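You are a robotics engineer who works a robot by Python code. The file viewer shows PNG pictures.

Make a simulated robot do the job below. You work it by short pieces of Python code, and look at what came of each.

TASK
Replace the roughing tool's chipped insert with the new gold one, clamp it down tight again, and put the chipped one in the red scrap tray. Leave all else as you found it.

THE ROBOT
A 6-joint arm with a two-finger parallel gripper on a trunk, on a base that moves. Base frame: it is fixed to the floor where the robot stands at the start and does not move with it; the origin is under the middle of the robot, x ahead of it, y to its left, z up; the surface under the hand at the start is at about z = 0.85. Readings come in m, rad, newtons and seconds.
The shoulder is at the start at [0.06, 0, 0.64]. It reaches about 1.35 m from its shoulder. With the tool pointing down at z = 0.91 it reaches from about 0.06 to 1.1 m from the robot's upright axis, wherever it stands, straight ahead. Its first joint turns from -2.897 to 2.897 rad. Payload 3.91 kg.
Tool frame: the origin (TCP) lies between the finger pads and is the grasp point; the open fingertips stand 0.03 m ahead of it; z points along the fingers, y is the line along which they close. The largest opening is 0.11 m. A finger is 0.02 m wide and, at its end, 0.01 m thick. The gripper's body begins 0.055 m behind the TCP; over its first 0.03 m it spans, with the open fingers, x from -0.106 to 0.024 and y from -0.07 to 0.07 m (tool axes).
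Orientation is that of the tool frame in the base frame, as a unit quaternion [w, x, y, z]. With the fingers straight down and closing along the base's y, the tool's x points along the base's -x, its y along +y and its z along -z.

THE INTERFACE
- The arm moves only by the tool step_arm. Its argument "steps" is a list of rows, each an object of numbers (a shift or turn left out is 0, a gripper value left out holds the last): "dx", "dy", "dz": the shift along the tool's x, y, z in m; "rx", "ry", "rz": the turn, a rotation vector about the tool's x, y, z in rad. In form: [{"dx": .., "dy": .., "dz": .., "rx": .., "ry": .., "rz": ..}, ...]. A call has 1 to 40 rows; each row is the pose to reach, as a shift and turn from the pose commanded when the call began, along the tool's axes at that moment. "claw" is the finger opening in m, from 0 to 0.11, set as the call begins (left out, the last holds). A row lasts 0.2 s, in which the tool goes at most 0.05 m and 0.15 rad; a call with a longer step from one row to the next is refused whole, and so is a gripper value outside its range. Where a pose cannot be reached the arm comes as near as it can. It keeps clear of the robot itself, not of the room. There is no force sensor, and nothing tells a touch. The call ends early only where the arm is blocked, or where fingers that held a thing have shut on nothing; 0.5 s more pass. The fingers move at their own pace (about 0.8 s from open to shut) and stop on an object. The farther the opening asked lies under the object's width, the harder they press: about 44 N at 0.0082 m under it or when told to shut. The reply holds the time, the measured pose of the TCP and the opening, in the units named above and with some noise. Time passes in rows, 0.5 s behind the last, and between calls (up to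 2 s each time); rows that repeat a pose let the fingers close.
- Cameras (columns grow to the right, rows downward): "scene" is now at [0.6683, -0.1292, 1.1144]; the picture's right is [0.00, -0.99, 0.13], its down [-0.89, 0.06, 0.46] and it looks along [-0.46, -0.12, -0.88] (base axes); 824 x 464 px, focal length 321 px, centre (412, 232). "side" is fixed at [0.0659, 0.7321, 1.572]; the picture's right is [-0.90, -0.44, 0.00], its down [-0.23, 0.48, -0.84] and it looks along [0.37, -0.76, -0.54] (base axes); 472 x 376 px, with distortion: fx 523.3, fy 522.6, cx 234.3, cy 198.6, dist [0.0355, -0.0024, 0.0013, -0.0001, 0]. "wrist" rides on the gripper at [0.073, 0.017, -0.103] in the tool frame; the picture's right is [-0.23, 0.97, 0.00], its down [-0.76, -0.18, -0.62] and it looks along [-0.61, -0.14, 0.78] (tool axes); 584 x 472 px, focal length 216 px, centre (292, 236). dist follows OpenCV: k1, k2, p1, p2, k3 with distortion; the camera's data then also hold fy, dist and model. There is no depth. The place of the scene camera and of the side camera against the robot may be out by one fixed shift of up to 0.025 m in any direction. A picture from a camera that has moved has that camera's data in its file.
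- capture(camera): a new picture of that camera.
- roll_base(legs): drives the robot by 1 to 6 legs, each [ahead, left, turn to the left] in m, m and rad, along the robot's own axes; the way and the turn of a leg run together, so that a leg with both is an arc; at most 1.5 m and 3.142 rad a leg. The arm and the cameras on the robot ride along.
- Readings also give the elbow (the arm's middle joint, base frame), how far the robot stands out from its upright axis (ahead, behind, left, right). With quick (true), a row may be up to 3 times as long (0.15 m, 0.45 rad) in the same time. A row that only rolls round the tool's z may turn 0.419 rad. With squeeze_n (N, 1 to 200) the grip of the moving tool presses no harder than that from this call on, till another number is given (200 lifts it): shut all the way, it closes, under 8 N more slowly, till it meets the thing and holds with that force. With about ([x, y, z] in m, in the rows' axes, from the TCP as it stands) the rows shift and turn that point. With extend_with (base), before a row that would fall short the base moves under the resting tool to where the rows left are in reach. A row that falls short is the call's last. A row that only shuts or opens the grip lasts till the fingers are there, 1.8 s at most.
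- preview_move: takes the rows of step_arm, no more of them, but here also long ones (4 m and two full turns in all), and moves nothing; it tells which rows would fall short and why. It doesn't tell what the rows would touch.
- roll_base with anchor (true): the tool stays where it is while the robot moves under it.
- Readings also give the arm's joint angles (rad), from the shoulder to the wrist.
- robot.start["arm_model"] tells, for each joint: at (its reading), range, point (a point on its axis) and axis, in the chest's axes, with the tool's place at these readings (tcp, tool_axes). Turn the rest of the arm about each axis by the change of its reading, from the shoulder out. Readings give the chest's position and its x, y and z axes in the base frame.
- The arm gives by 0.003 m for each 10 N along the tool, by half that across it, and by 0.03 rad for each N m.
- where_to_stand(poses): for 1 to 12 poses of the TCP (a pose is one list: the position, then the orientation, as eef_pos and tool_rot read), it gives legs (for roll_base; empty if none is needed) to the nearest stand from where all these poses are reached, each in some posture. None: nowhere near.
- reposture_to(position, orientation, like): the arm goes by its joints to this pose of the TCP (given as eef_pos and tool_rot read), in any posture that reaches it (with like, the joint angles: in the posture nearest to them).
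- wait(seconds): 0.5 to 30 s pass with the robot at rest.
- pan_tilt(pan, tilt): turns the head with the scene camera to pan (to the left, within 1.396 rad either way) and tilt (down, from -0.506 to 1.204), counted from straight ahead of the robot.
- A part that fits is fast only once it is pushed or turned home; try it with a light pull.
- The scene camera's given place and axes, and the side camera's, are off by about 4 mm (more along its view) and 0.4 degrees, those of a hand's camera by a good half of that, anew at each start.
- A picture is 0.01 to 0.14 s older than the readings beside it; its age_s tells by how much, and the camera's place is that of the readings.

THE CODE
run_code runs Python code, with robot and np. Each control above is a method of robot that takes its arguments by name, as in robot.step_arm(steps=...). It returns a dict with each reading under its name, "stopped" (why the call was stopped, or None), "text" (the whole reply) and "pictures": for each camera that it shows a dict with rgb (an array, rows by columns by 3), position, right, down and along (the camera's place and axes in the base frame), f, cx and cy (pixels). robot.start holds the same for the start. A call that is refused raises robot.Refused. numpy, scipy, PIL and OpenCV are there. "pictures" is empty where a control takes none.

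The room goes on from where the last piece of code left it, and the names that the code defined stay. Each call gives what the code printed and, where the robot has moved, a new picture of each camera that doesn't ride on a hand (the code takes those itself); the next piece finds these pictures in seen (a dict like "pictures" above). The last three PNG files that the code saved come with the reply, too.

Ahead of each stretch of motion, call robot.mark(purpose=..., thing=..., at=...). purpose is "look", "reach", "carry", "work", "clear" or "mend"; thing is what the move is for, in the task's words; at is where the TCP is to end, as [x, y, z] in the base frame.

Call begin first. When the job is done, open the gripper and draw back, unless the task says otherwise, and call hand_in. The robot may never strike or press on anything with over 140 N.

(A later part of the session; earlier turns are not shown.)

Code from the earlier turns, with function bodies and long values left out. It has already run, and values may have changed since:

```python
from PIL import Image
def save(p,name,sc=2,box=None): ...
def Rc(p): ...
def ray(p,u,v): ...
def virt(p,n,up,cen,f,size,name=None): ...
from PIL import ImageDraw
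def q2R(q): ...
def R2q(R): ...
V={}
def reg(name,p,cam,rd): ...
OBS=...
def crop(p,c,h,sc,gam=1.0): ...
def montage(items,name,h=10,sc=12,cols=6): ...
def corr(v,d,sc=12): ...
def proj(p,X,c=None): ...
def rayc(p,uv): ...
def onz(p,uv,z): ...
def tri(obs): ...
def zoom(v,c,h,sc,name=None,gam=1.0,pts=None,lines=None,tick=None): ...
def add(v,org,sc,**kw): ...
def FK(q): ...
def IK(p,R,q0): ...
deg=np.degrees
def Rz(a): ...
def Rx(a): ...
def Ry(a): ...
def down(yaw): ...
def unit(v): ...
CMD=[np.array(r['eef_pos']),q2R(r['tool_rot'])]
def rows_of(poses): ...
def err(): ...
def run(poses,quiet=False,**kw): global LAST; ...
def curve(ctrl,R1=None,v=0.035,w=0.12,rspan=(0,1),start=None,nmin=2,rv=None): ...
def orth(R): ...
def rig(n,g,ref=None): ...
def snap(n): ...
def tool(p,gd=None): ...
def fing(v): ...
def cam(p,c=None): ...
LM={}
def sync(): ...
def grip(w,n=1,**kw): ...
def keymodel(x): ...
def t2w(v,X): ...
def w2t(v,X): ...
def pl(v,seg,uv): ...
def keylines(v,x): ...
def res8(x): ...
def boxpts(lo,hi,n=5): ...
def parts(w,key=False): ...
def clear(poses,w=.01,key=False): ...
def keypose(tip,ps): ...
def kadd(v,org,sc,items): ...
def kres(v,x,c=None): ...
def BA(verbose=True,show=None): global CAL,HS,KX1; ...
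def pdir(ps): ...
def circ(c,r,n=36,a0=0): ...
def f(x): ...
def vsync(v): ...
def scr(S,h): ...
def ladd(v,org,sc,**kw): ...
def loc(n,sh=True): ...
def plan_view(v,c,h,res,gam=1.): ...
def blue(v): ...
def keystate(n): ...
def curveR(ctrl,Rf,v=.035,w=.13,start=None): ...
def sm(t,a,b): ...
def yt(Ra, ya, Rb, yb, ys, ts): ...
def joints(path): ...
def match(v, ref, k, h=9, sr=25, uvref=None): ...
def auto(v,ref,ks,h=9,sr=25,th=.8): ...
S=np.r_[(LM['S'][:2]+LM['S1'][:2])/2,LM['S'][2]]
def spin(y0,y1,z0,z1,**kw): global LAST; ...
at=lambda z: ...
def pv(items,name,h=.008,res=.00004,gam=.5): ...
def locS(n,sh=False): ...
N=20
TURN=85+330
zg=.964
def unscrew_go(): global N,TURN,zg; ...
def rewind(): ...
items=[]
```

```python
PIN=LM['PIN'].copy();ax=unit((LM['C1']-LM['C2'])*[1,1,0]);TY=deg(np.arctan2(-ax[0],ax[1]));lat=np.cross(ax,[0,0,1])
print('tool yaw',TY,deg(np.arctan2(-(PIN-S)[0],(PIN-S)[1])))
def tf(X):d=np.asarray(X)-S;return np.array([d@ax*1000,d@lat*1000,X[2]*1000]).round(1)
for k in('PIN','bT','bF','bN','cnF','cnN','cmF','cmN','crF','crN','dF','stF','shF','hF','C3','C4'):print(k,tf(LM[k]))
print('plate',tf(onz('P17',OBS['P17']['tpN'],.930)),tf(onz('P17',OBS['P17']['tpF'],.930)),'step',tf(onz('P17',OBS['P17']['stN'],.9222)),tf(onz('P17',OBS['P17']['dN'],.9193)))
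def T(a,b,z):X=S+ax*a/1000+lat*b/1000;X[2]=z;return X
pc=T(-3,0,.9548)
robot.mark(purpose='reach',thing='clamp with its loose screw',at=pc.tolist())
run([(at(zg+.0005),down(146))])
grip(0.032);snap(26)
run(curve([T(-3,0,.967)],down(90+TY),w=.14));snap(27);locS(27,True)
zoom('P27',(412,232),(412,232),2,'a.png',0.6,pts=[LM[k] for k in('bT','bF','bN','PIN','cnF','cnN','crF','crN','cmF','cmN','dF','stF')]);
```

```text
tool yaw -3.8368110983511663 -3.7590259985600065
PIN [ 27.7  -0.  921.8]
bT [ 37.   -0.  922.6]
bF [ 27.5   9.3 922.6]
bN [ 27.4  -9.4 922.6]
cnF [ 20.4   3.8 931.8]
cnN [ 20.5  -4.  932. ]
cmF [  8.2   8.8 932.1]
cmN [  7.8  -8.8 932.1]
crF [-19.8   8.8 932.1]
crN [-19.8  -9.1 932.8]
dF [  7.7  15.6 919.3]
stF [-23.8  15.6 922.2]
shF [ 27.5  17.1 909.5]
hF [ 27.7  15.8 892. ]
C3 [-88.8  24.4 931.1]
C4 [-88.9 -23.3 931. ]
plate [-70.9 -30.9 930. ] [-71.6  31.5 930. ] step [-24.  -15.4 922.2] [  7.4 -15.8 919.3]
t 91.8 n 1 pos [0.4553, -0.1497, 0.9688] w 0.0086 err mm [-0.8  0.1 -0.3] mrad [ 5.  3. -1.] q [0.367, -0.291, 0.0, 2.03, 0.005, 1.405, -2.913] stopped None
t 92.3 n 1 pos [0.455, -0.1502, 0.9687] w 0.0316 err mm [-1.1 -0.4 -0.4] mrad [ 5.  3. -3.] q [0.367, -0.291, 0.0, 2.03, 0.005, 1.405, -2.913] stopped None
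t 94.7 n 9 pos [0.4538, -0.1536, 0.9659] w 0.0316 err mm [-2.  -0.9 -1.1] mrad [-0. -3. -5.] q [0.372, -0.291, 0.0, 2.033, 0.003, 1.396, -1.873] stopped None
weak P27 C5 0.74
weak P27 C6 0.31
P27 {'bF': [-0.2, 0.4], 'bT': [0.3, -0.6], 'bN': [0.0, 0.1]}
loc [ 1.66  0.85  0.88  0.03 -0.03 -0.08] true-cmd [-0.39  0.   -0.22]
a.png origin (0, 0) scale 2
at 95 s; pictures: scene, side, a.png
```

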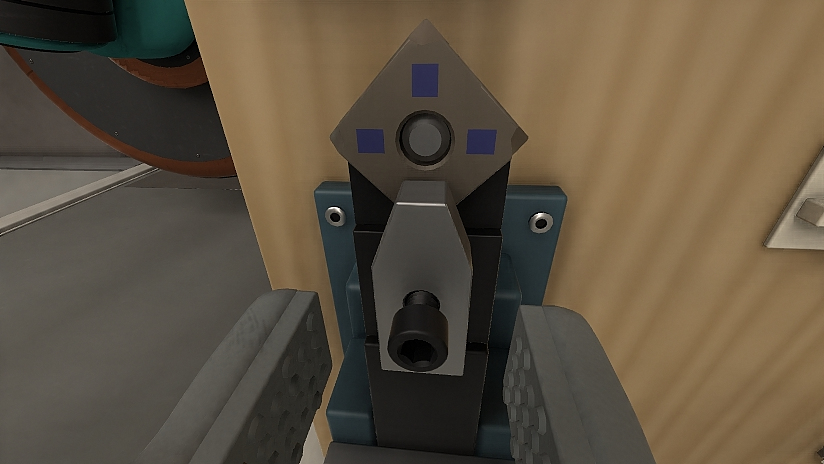

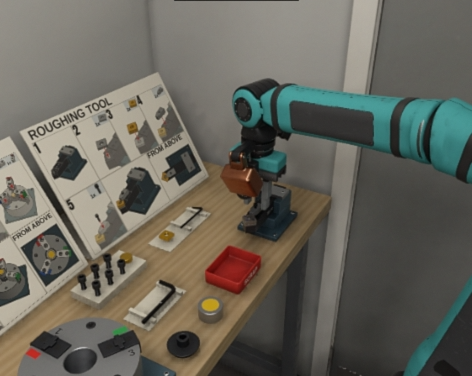

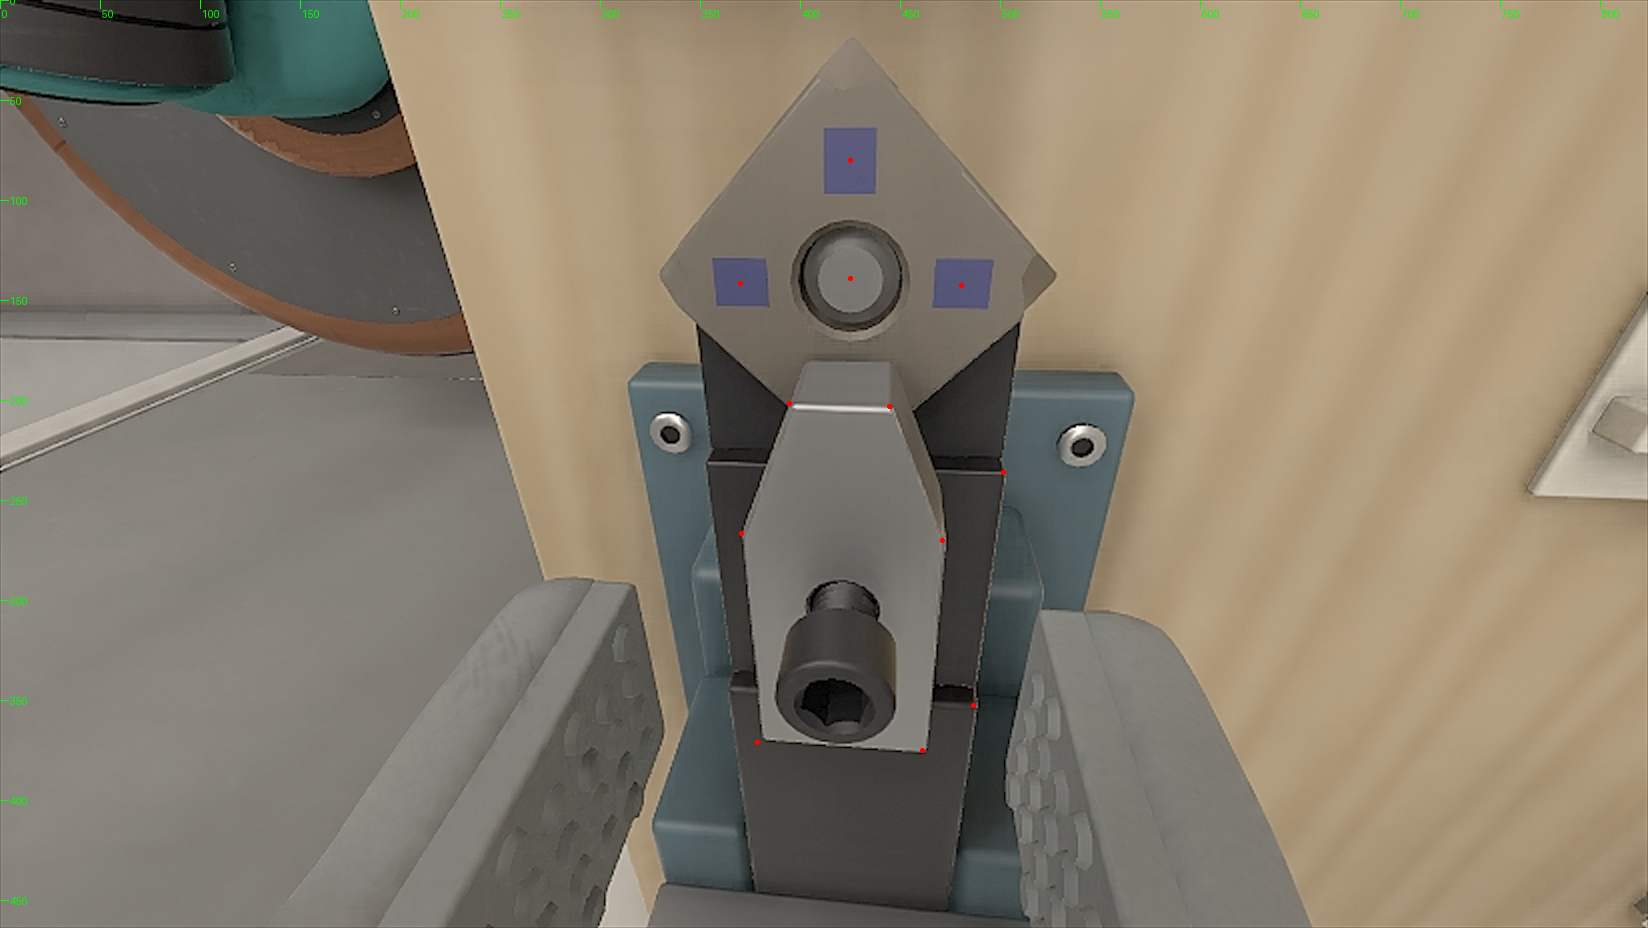

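```python
ladd('P27',(0,0),2,C5=(671,433),C1=(1082,445),dF=(1004,472),stF=(976,705))
Rc_=down(90+TY)
run([(T(-3,.3,z),Rc_) for z in(.962,.957,.955)]);grip(0.0);snap(28);blue('P28');loc(28)
robot.mark(purpose='carry',thing='clamp with its screw, set aside on the tool shank',at=T(-43,-11,.955).tolist())
run([(T(-3,.3,z),Rc_) for z in(.9565,.959,.962)]);snap(29);blue('P29');loc(29)
zoom('P28',(430,250),(200,200),2.5,'a.png',0.6)
zoom('P29',(430,250),(200,200),2.5,'b.png',0.6)
zoom('W29',(292,190),(70,60),6,'c.png',0.6);
```

```text
t 95.7 n 3 pos [0.4556, -0.1527, 0.9541] w 0.0316 err mm [-0.5  0.1 -0.9] mrad [ 0.  0. -4.] q [0.37, -0.288, 0.0, 2.053, 0.002, 1.377, -1.871] stopped None
t 96.5 n 1 pos [0.4553, -0.1531, 0.9537] w 0.0175 err mm [-0.8 -0.3 -1.3] mrad [ 1.  1. -4.] q [0.372, -0.286, 0.0, 2.053, 0.002, 1.377, -1.873] stopped None
P28 {'bF': [-0.2, 0.4], 'bT': [0.3, -0.5], 'bN': [-0.1, 0.2]}
loc [ 0.94  0.45  1.2   0.02 -0.01 -0.06] true-cmd [ 0.09  0.11 -0.1 ]
t 97.5 n 3 pos [0.4552, -0.1534, 0.9617] w 0.0173 err mm [-0.9 -0.6 -0.3] mrad [ 3.  3. -4.] q [0.37, -0.288, 0.0, 2.042, 0.002, 1.391, -1.871] stopped None
P29 {'bF': [-0.4, 0.2], 'bT': [0.3, -0.4], 'bN': [0.1, 0.1]}
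loc [ 0.91  1.33 -0.45  0.   -0.02 -0.06] true-cmd [-0.04  0.7  -0.75]
a.png origin (230, 50) scale 2.5
b.png origin (230, 50) scale 2.5
c.png origin (222, 130) scale 6
at 98 s; pictures: scene, side, a.png, b.png, c.png
```

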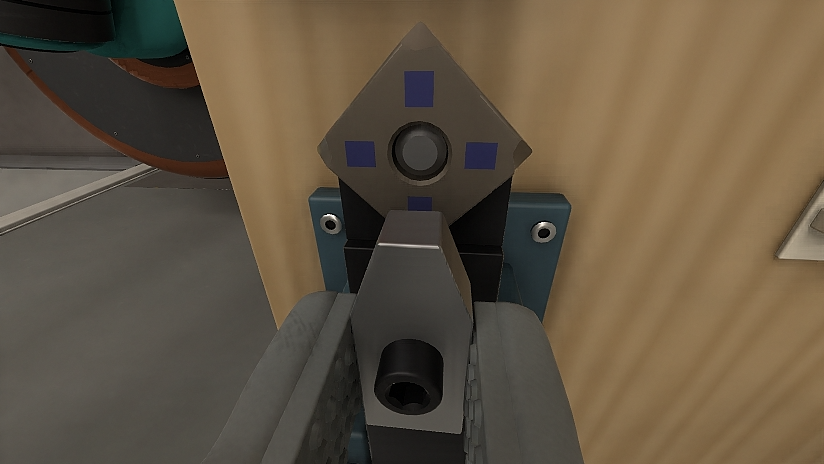

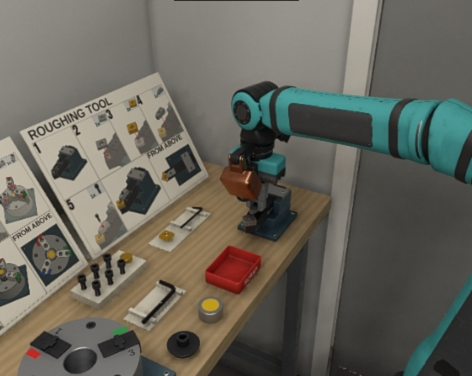

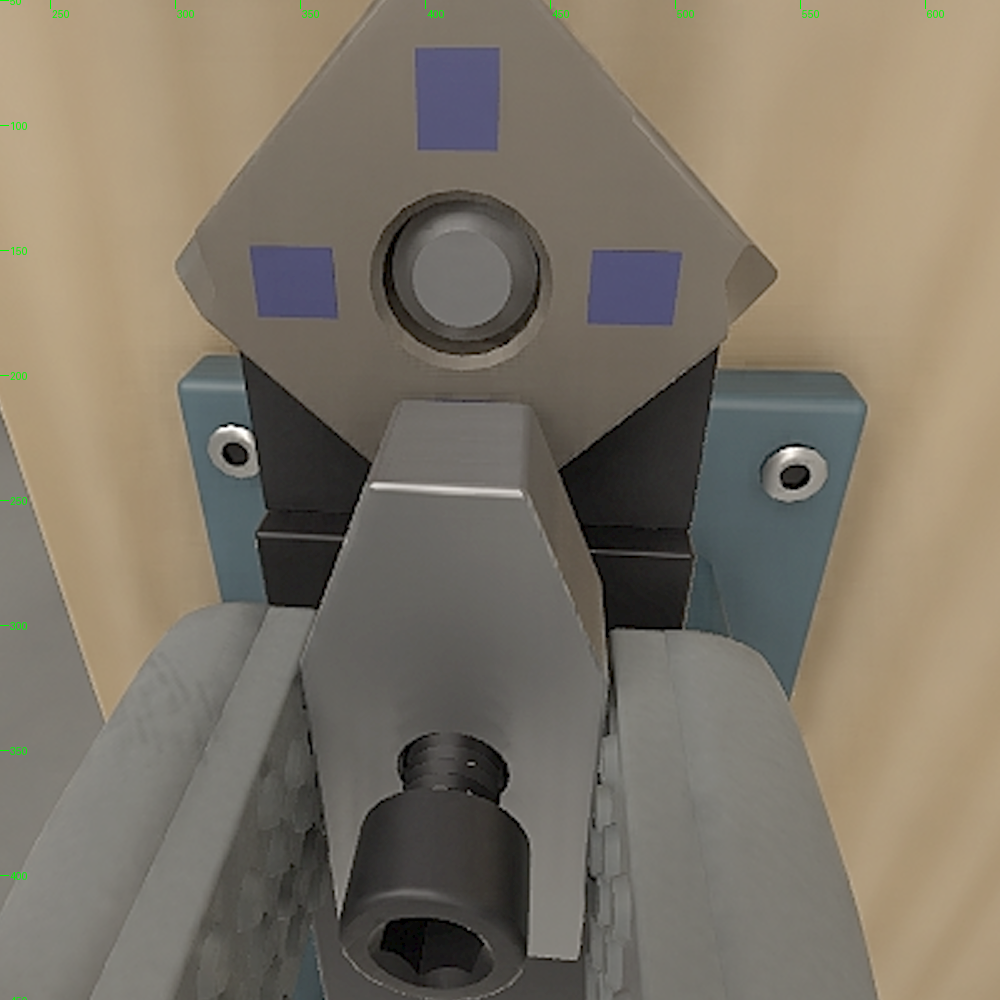

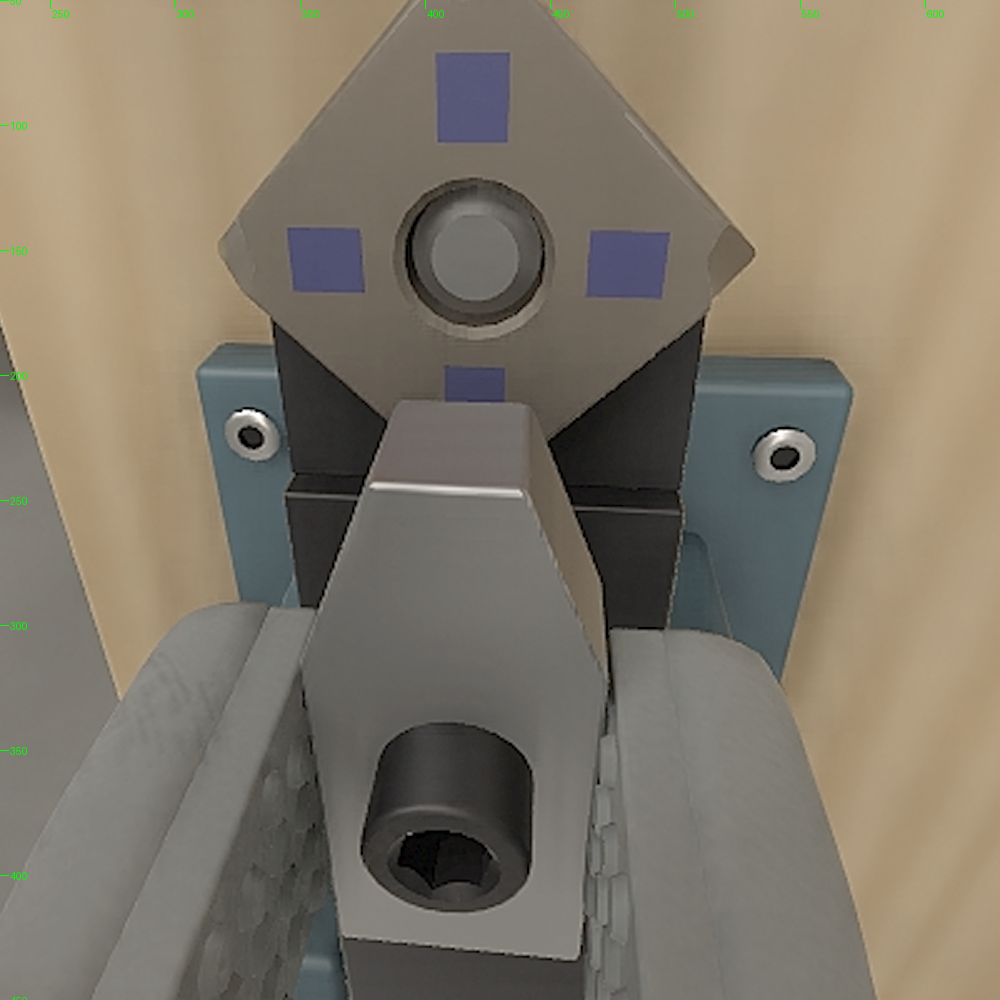

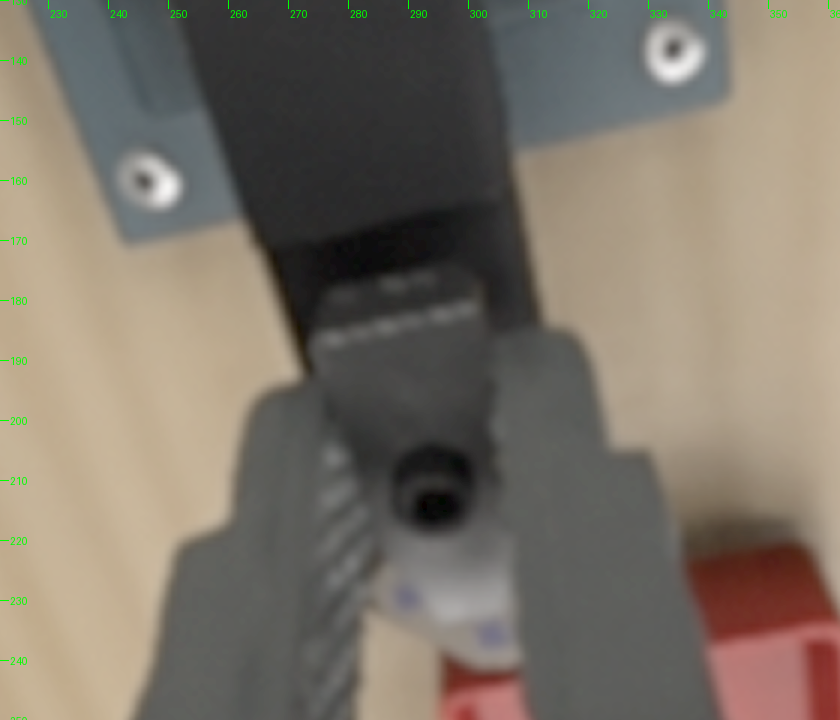

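```python
print('heel',tf(onz('P18',(280+405/3,170+164/3),.9193)),tf(onz('P18',(280+589/3,170+170/3),.9193)))
CL0=tool('P28')
run([(T(-3,.3,z),Rc_) for z in(.964,.967)]);snap(30);blue('P30');loc(30)
if tool('P30')[0][2]>.9655:
    run([(T(-3,.3,z),Rc_) for z in(.971,.975)]);snap(31);blue('P31');loc(31)
    zoom('P31',(430,250),(200,200),2.5,'b.png',0.6)
    zoom('W31',(292,190),(70,60),8,'c.png',0.5);
```

```text
heel [-19.6  -7.3 919.3] [ -8.   -7.3 919.3]
t 98.3 n 2 pos [0.4543, -0.1528, 0.9673] w 0.0173 err mm [-1.8 -0.   0.3] mrad [ 1.  1. -4.] q [0.372, -0.29, 0.0, 2.032, 0.002, 1.4, -1.873] stopped None
P30 {'bF': [-0.4, 0.2], 'bT': [0.3, -0.3], 'bN': [0.1, 0.1]}
loc [ 1.6   0.24 -0.65 -0.01 -0.03 -0.06] true-cmd [-0.25  0.21 -0.35]
t 99.1 n 2 pos [0.4546, -0.1533, 0.9751] w 0.0173 err mm [-1.5 -0.5  0.1] mrad [ 1.  1. -4.] q [0.372, -0.29, 0.0, 2.019, 0.002, 1.415, -1.873] stopped None
P31 {'bF': [-0.4, 0.3], 'bT': [0.2, -0.4], 'bN': [0.2, 0.1]}
loc [ 1.36  0.36 -0.48 -0.01 -0.04 -0.07] true-cmd [-0.19 -0.17 -0.38]
b.png origin (230, 50) scale 2.5
c.png origin (222, 130) scale 8
at 99 s; pictures: scene, side, b.png, c.png
```

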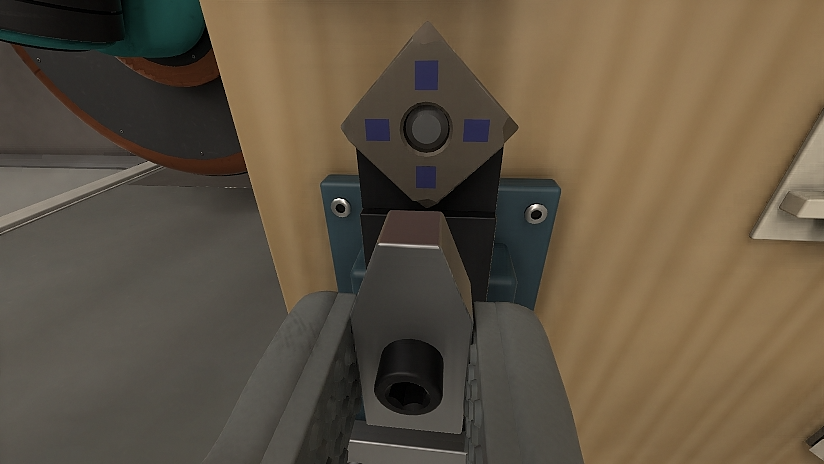

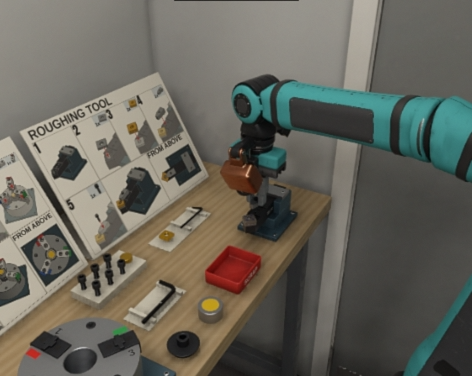

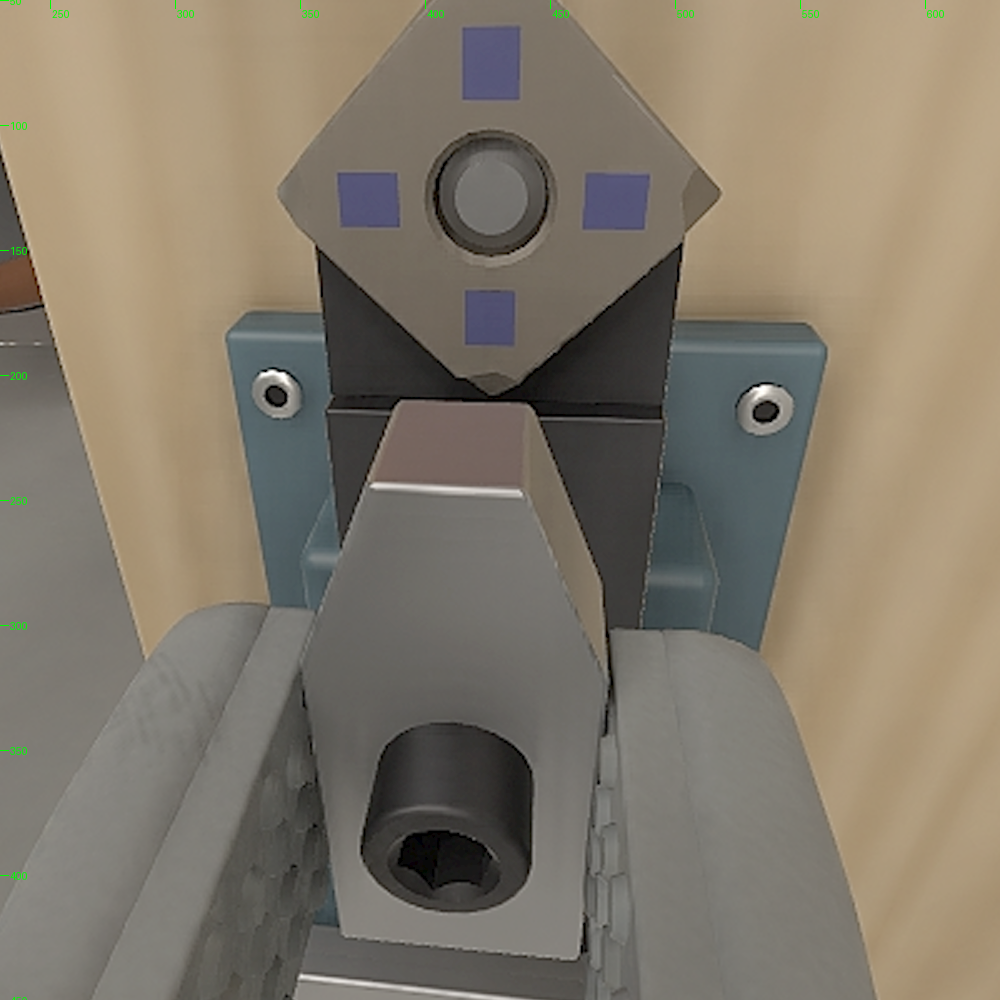

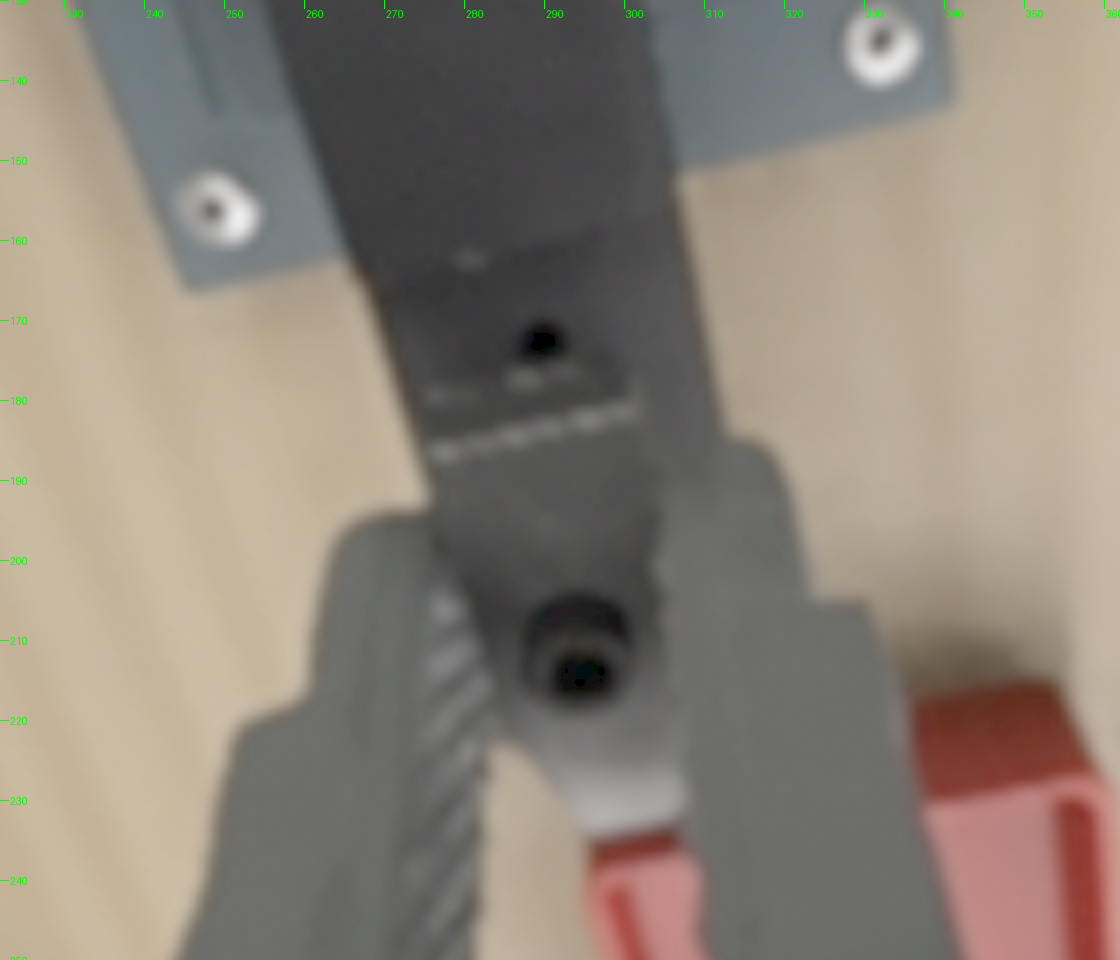

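```python
Rp=down(TY)
path=curve([T(-20,-5,.977),T(-41,-12.1,.975),T(-41,-12.1,.969)],Rp,w=.14)
run(path);snap(32)
print(seen.keys())
def locT(n,ks=(),ref='P17',sh=True,bl=True):
    if bl:blue('P%d'%n);blue('W%d'%n)
    auto('P%d'%n,ref,ks,10,25);loc(n,sh);print('tf',tf(tool('P%d'%n)[0]))
locT(32,['C1','C5'],'P27')
zoom('P32',(412,232),(412,232),2,'a.png',0.6,pts=[LM[k] for k in('bT','bF','bN','PIN','dF','stF','C1','C2','C3','C4')]+[at(.9193)]);
```

```text
t 102.2 n 13 pos [0.4399, -0.1896, 0.9688] w 0.0173 err mm [-1.3  0.3 -0.2] mrad [ 6.  2. -3.] q [0.468, -0.286, 0.0, 2.026, 0.003, 1.405, -0.4] stopped None
dict_keys(['scene', 'side'])
weak P32 C1 0.69
weak P32 C5 0.34
P32 {'bF': [-0.2, -0.2], 'bT': [-0.7, -0.1], 'bN': [0.0, 0.1]}
W32 {'bF': [-0.3, -0.2], 'bT': [-0.2, -0.1], 'bN': [-0.4, -0.2]}
loc [ 1.   -0.37 -0.45 -0.03  0.16 -0.23] true-cmd [-0.34 -0.12 -0.65]
tf [-41.1 -12.4 968.4]
a.png origin (0, 0) scale 2
at 102 s; pictures: scene, side, a.png
```

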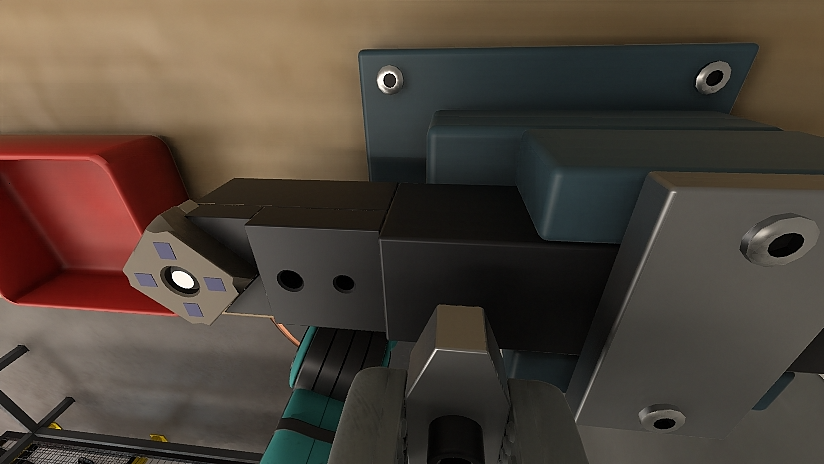

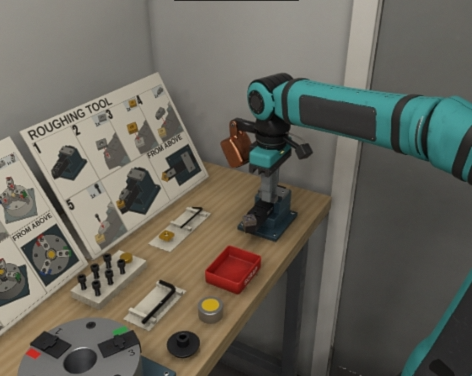

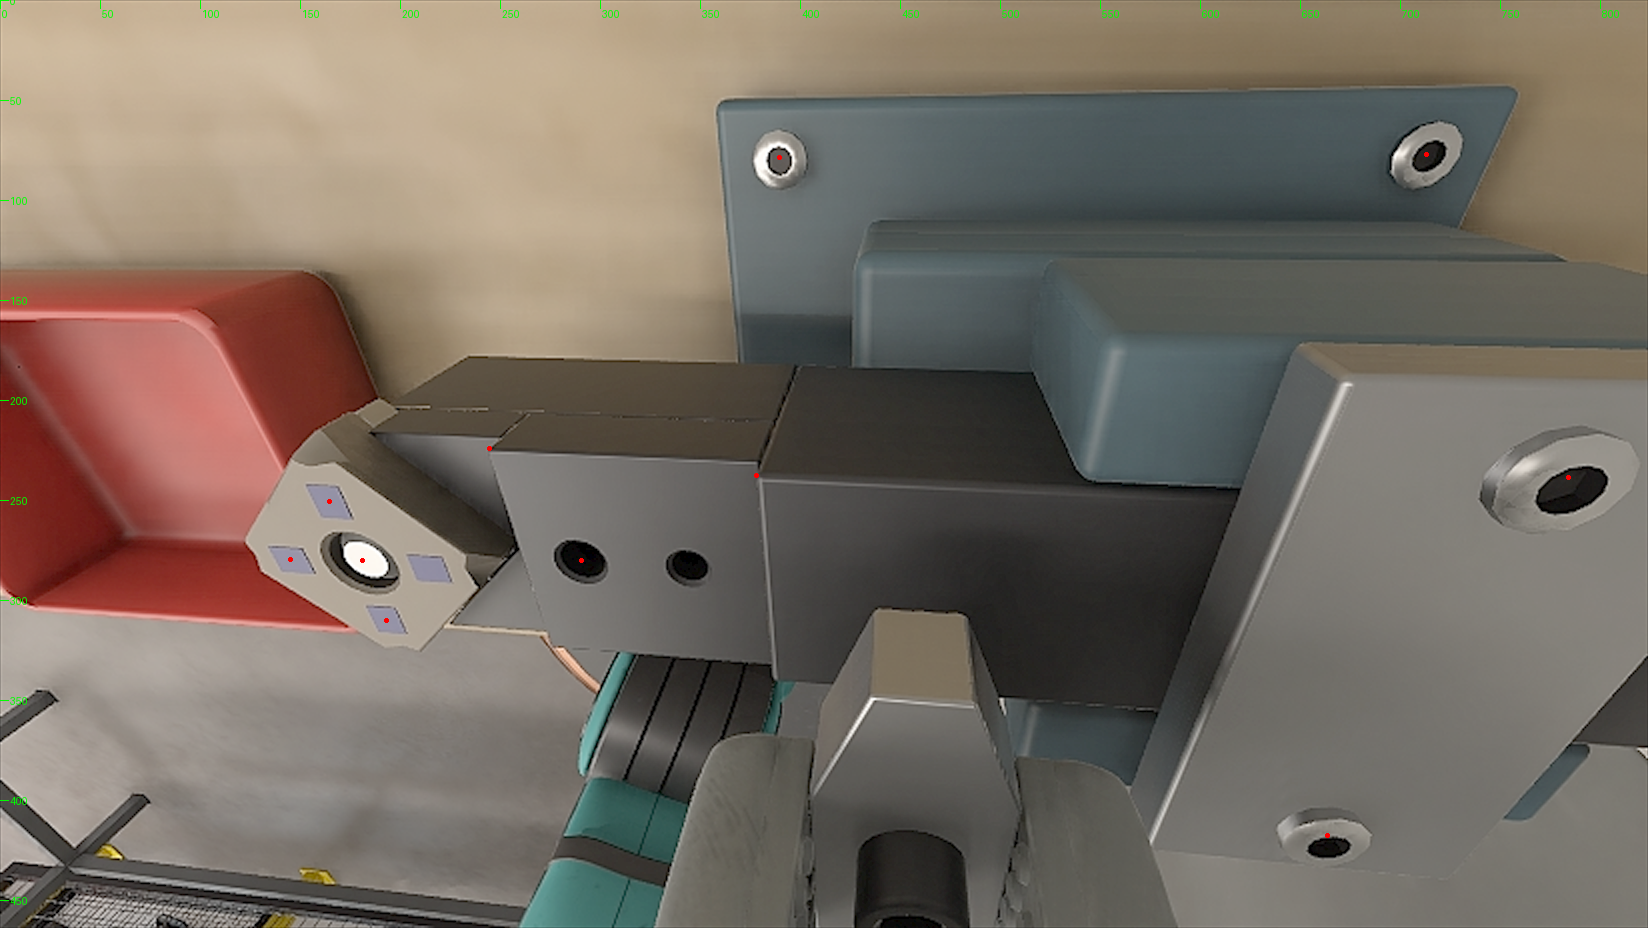

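```python
ladd('P32',(0,0),2,C1=(780,159),C2=(1427,155))
LM['H1']=onz('P32',(581/2,561.5/2),.9193);LM['H2']=onz('P32',(687.5/2,567.5/2),.9193);print(tf(LM['H1']),tf(LM['H2']))
ladd('P32',(0,0),2,H1=(581,561.5),H2=(687.5,567.5))
run([(T(-41,-12.,z),Rp) for z in(.967,.965,.963,.961,.959)]);snap(33);locT(33,['C1','C2','H1','H2'],'P32')
if tool('P33')[0][2]<.9595:
    run([(T(-41,-12.,z),Rp) for z in(.957,.9555,.9546)]);snap(34);locT(34,['C1','C2','H1','H2'],'P32');v='34'
else:v='33'
zoom('P'+v,(460,350),(180,114),4,'a.png',0.6)
zoom('W'+v,(292,200),(70,60),8,'c.png',0.5);
```

```text
[  0.1  -0.1 919.3] [-13.6   0.  919.3]
t 103.6 n 5 pos [0.4413, -0.1906, 0.9587] w 0.0173 err mm [-0.  -0.7 -0.3] mrad [4. 4. 1.] q [0.468, -0.284, 0.0, 2.044, 0.003, 1.386, -0.4] stopped None
P33 {'bF': [-0.0, -0.1], 'bT': [-0.6, -0.3], 'bN': [-0.1, 0.2], 'C1': [0.1, -0.6], 'C2': [0.0, 0.3], 'H1': [-0.3, -0.2], 'H2': [-0.2, 0.1]}
W33 {'bF': [-0.4, -0.2], 'bT': [-0.2, -0.2], 'bN': [-0.3, -0.3]}
loc [-0.23  0.84  0.23 -0.47  0.21 -1.26] true-cmd [-0.27  0.1  -0.07]
tf [-40.9 -12.3 958.9]
t 104.3 n 3 pos [0.4406, -0.1905, 0.9551] w 0.0173 err mm [-0.7 -0.6  0.5] mrad [4. 4. 1.] q [0.466, -0.284, 0.0, 2.049, 0.003, 1.379, -0.4] stopped None
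P34 {'bN': [-0.8, 0.2], 'C1': [-0.0, -0.9], 'C2': [-0.3, 0.2], 'H1': [0.1, -0.1], 'H2': [0.0, 0.2]}
W34 {'bF': [-0.3, -0.0], 'bT': [-0.2, -0.0], 'bN': [-0.3, -0.0]}
loc [ 0.38  1.01 -0.24  1.36  0.33 -1.21] true-cmd [-0.36  0.37  0.26]
tf [-40.7 -12.4 954.9]
a.png origin (280, 236) scale 4
c.png origin (222, 140) scale 8
at 104 s; pictures: scene, side, a.png, c.png
```

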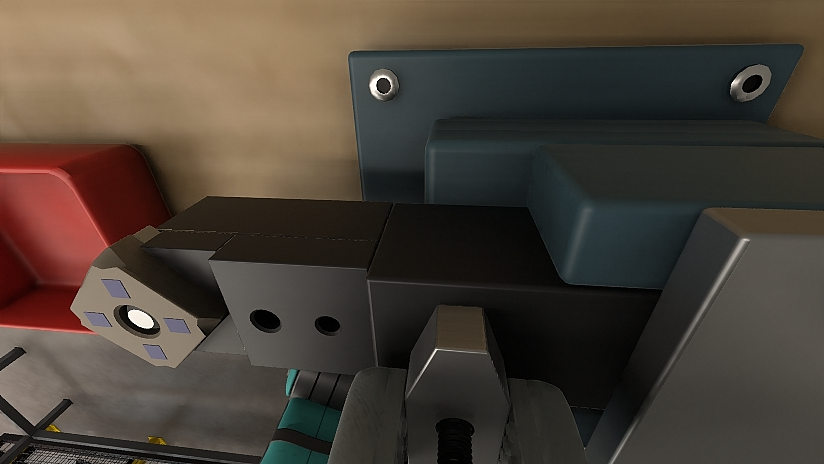

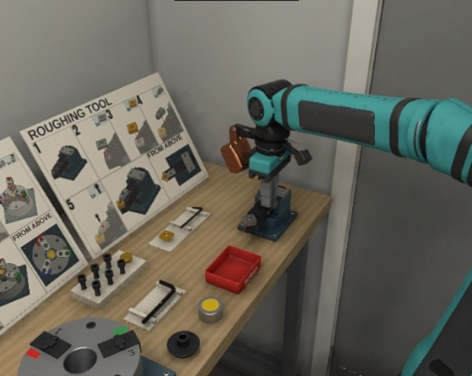

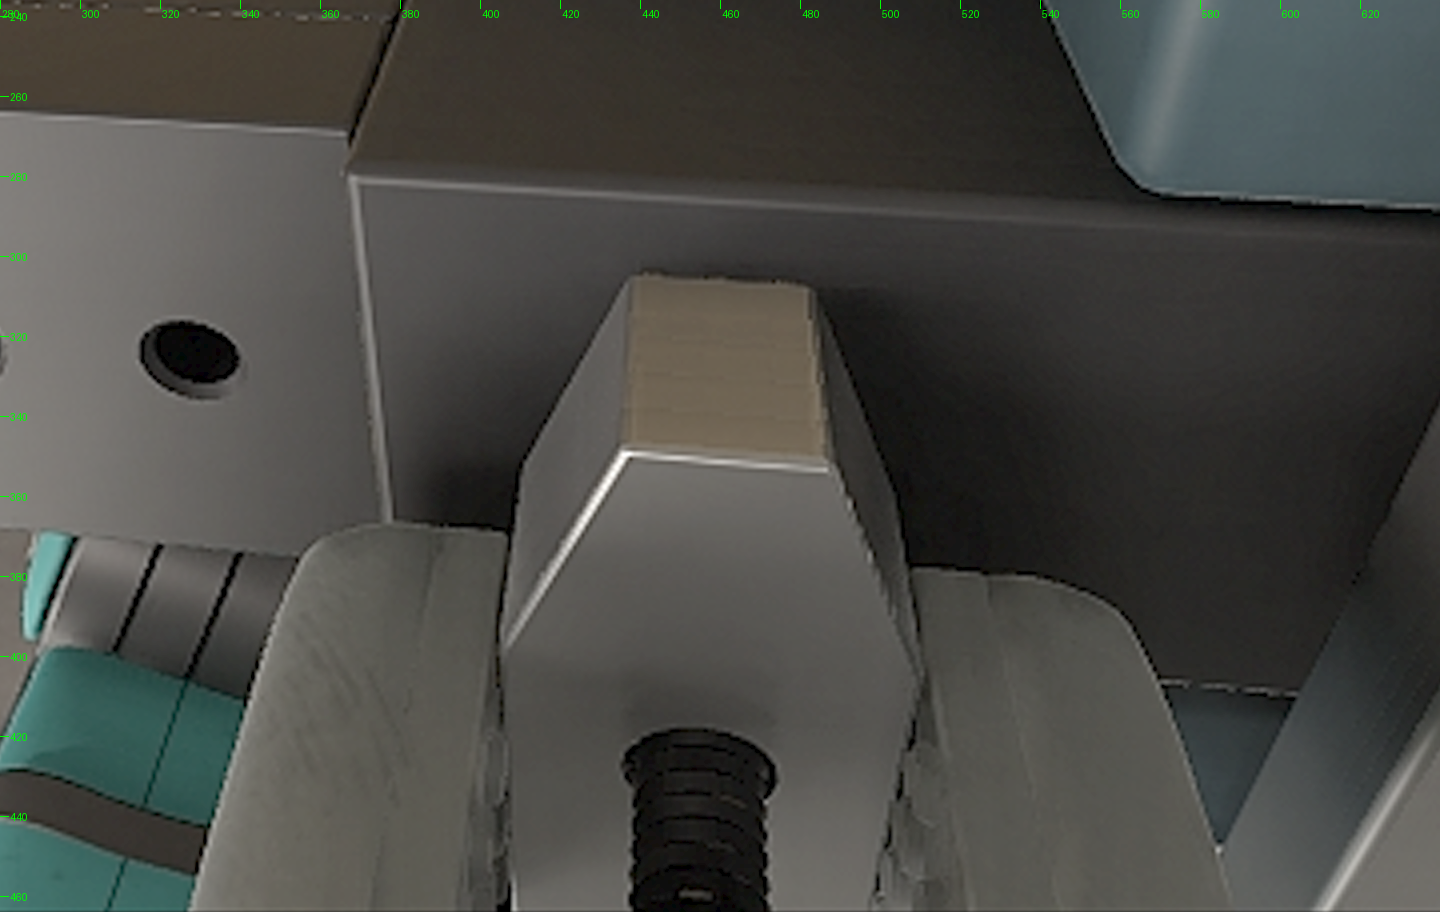

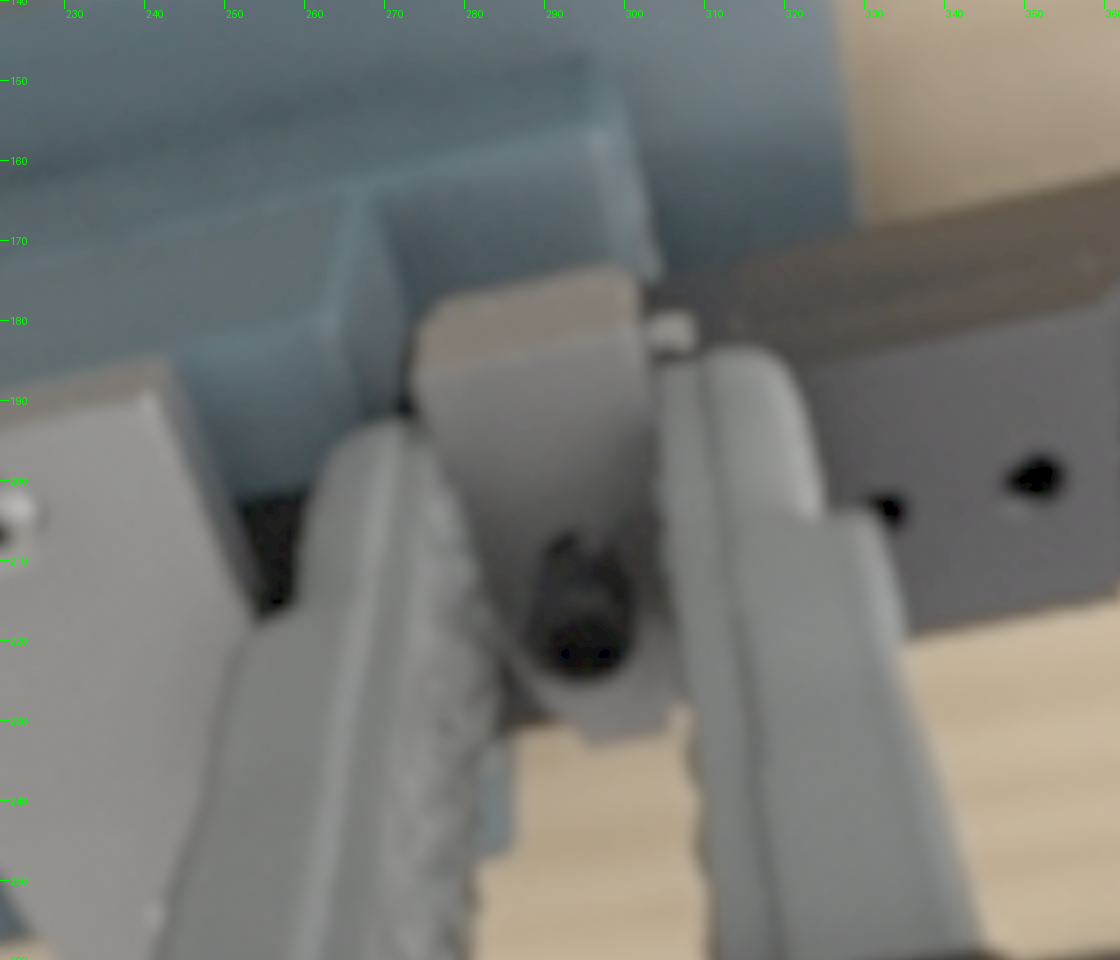

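```python
PARK=tool('P34')
TR=[tri([('P5',np.array(a)/2),('P0',np.array(b)/2)]) for a,b in zip([(590,560),(793,580),(787,692),(608,678)],[(378,658),(621,642),(622,762),(418,776)])];print(np.array(TR))
print('pocket wall',tf(tri([('P32',(498/2,438/2)),('P9',(45+663/4.5,10+324/4.5)),('P10',(757/4,20+35/4))])))
robot.mark(purpose='clear',thing='clamp with its screw',at=T(-41,-12,.99).tolist())
grip(0.024);snap(35)
zoom('P35',(460,350),(180,114),3,'a.png',0.6)
YI=TY+45;RI=down(YI);pi_=lambda z:np.r_[(PIN-.007*RI[:,0])[:2],z]
a35=np.asarray(V['P35']['rgb'])[305:360,440:480];a34=np.asarray(V['P34']['rgb'])[305:360,440:480];dd=np.abs(a35-a34).mean();print('change',dd)
if dd<12:
    robot.mark(purpose='reach',thing='chipped insert',at=pi_(.947).tolist())
    run([(T(-41,-12.,z),Rp) for z in(.959,.969)])
    run(curve([T(-41,-12,1.),pi_(.995),pi_(.962)],RI,v=.025,rspan=(.25,.95)),claw=.03);snap(36);locT(36,['H1','H2'],'P32')
    zoom('P36',(412,232),(412,232),2,'b.png',0.6,pts=[LM[k] for k in('bT','bF','bN','PIN','dF','stF','H1','H2')]);
    zoom('W36',(292,160),(140,110),4,'c.png',0.5);
```

```text
[[ 0.482   0.0288  0.8766]
 [ 0.4554 -0.0655  0.8511]
 [ 0.4275 -0.0689  0.8996]
 [ 0.4133  0.0287  0.8854]]
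pocket wall [  8.1  15.6 916.7]
t 104.9 n 1 pos [0.44, -0.1897, 0.954] w 0.0245 err mm [-1.3  0.2 -0.6] mrad [4. 4. 1.] q [0.466, -0.283, 0.0, 2.051, 0.003, 1.377, -0.4] stopped None
a.png origin (280, 236) scale 3
change 8.551060606060606
t 105.8 n 2 pos [0.4398, -0.1894, 0.9684] w 0.0245 err mm [-1.5  0.5 -0.6] mrad [4. 4. 1.] q [0.466, -0.286, 0.0, 2.028, 0.003, 1.403, -0.398] stopped None
t 108.2 n 10 pos [0.4611, -0.1179, 0.9618] w 0.0301 err mm [-2.  -0.4 -0.2] mrad [ 3. -1. -3.] q [0.286, -0.297, 0.0, 2.046, 0.002, 1.391, -1.002] stopped None
weak P36 H1 0.56
weak P36 H2 0.41
P36 {'bF': [0.2, 0.1], 'bT': [-0.2, -0.5], 'bN': [-0.2, 0.2]}
W36 {'bF': [-0.1, -0.1], 'bT': [-0.1, 0.2], 'bN': [-0.0, -0.1]}
loc [ 1.79 -0.5   0.87 -0.05 -0.01 -0.09] true-cmd [-0.25 -0.91  0.67]
tf [ 31.7   4.7 962.7]
b.png origin (0, 0) scale 2
c.png origin (152, 50) scale 4
at 108 s; pictures: scene, side, a.png, b.png, c.png
```

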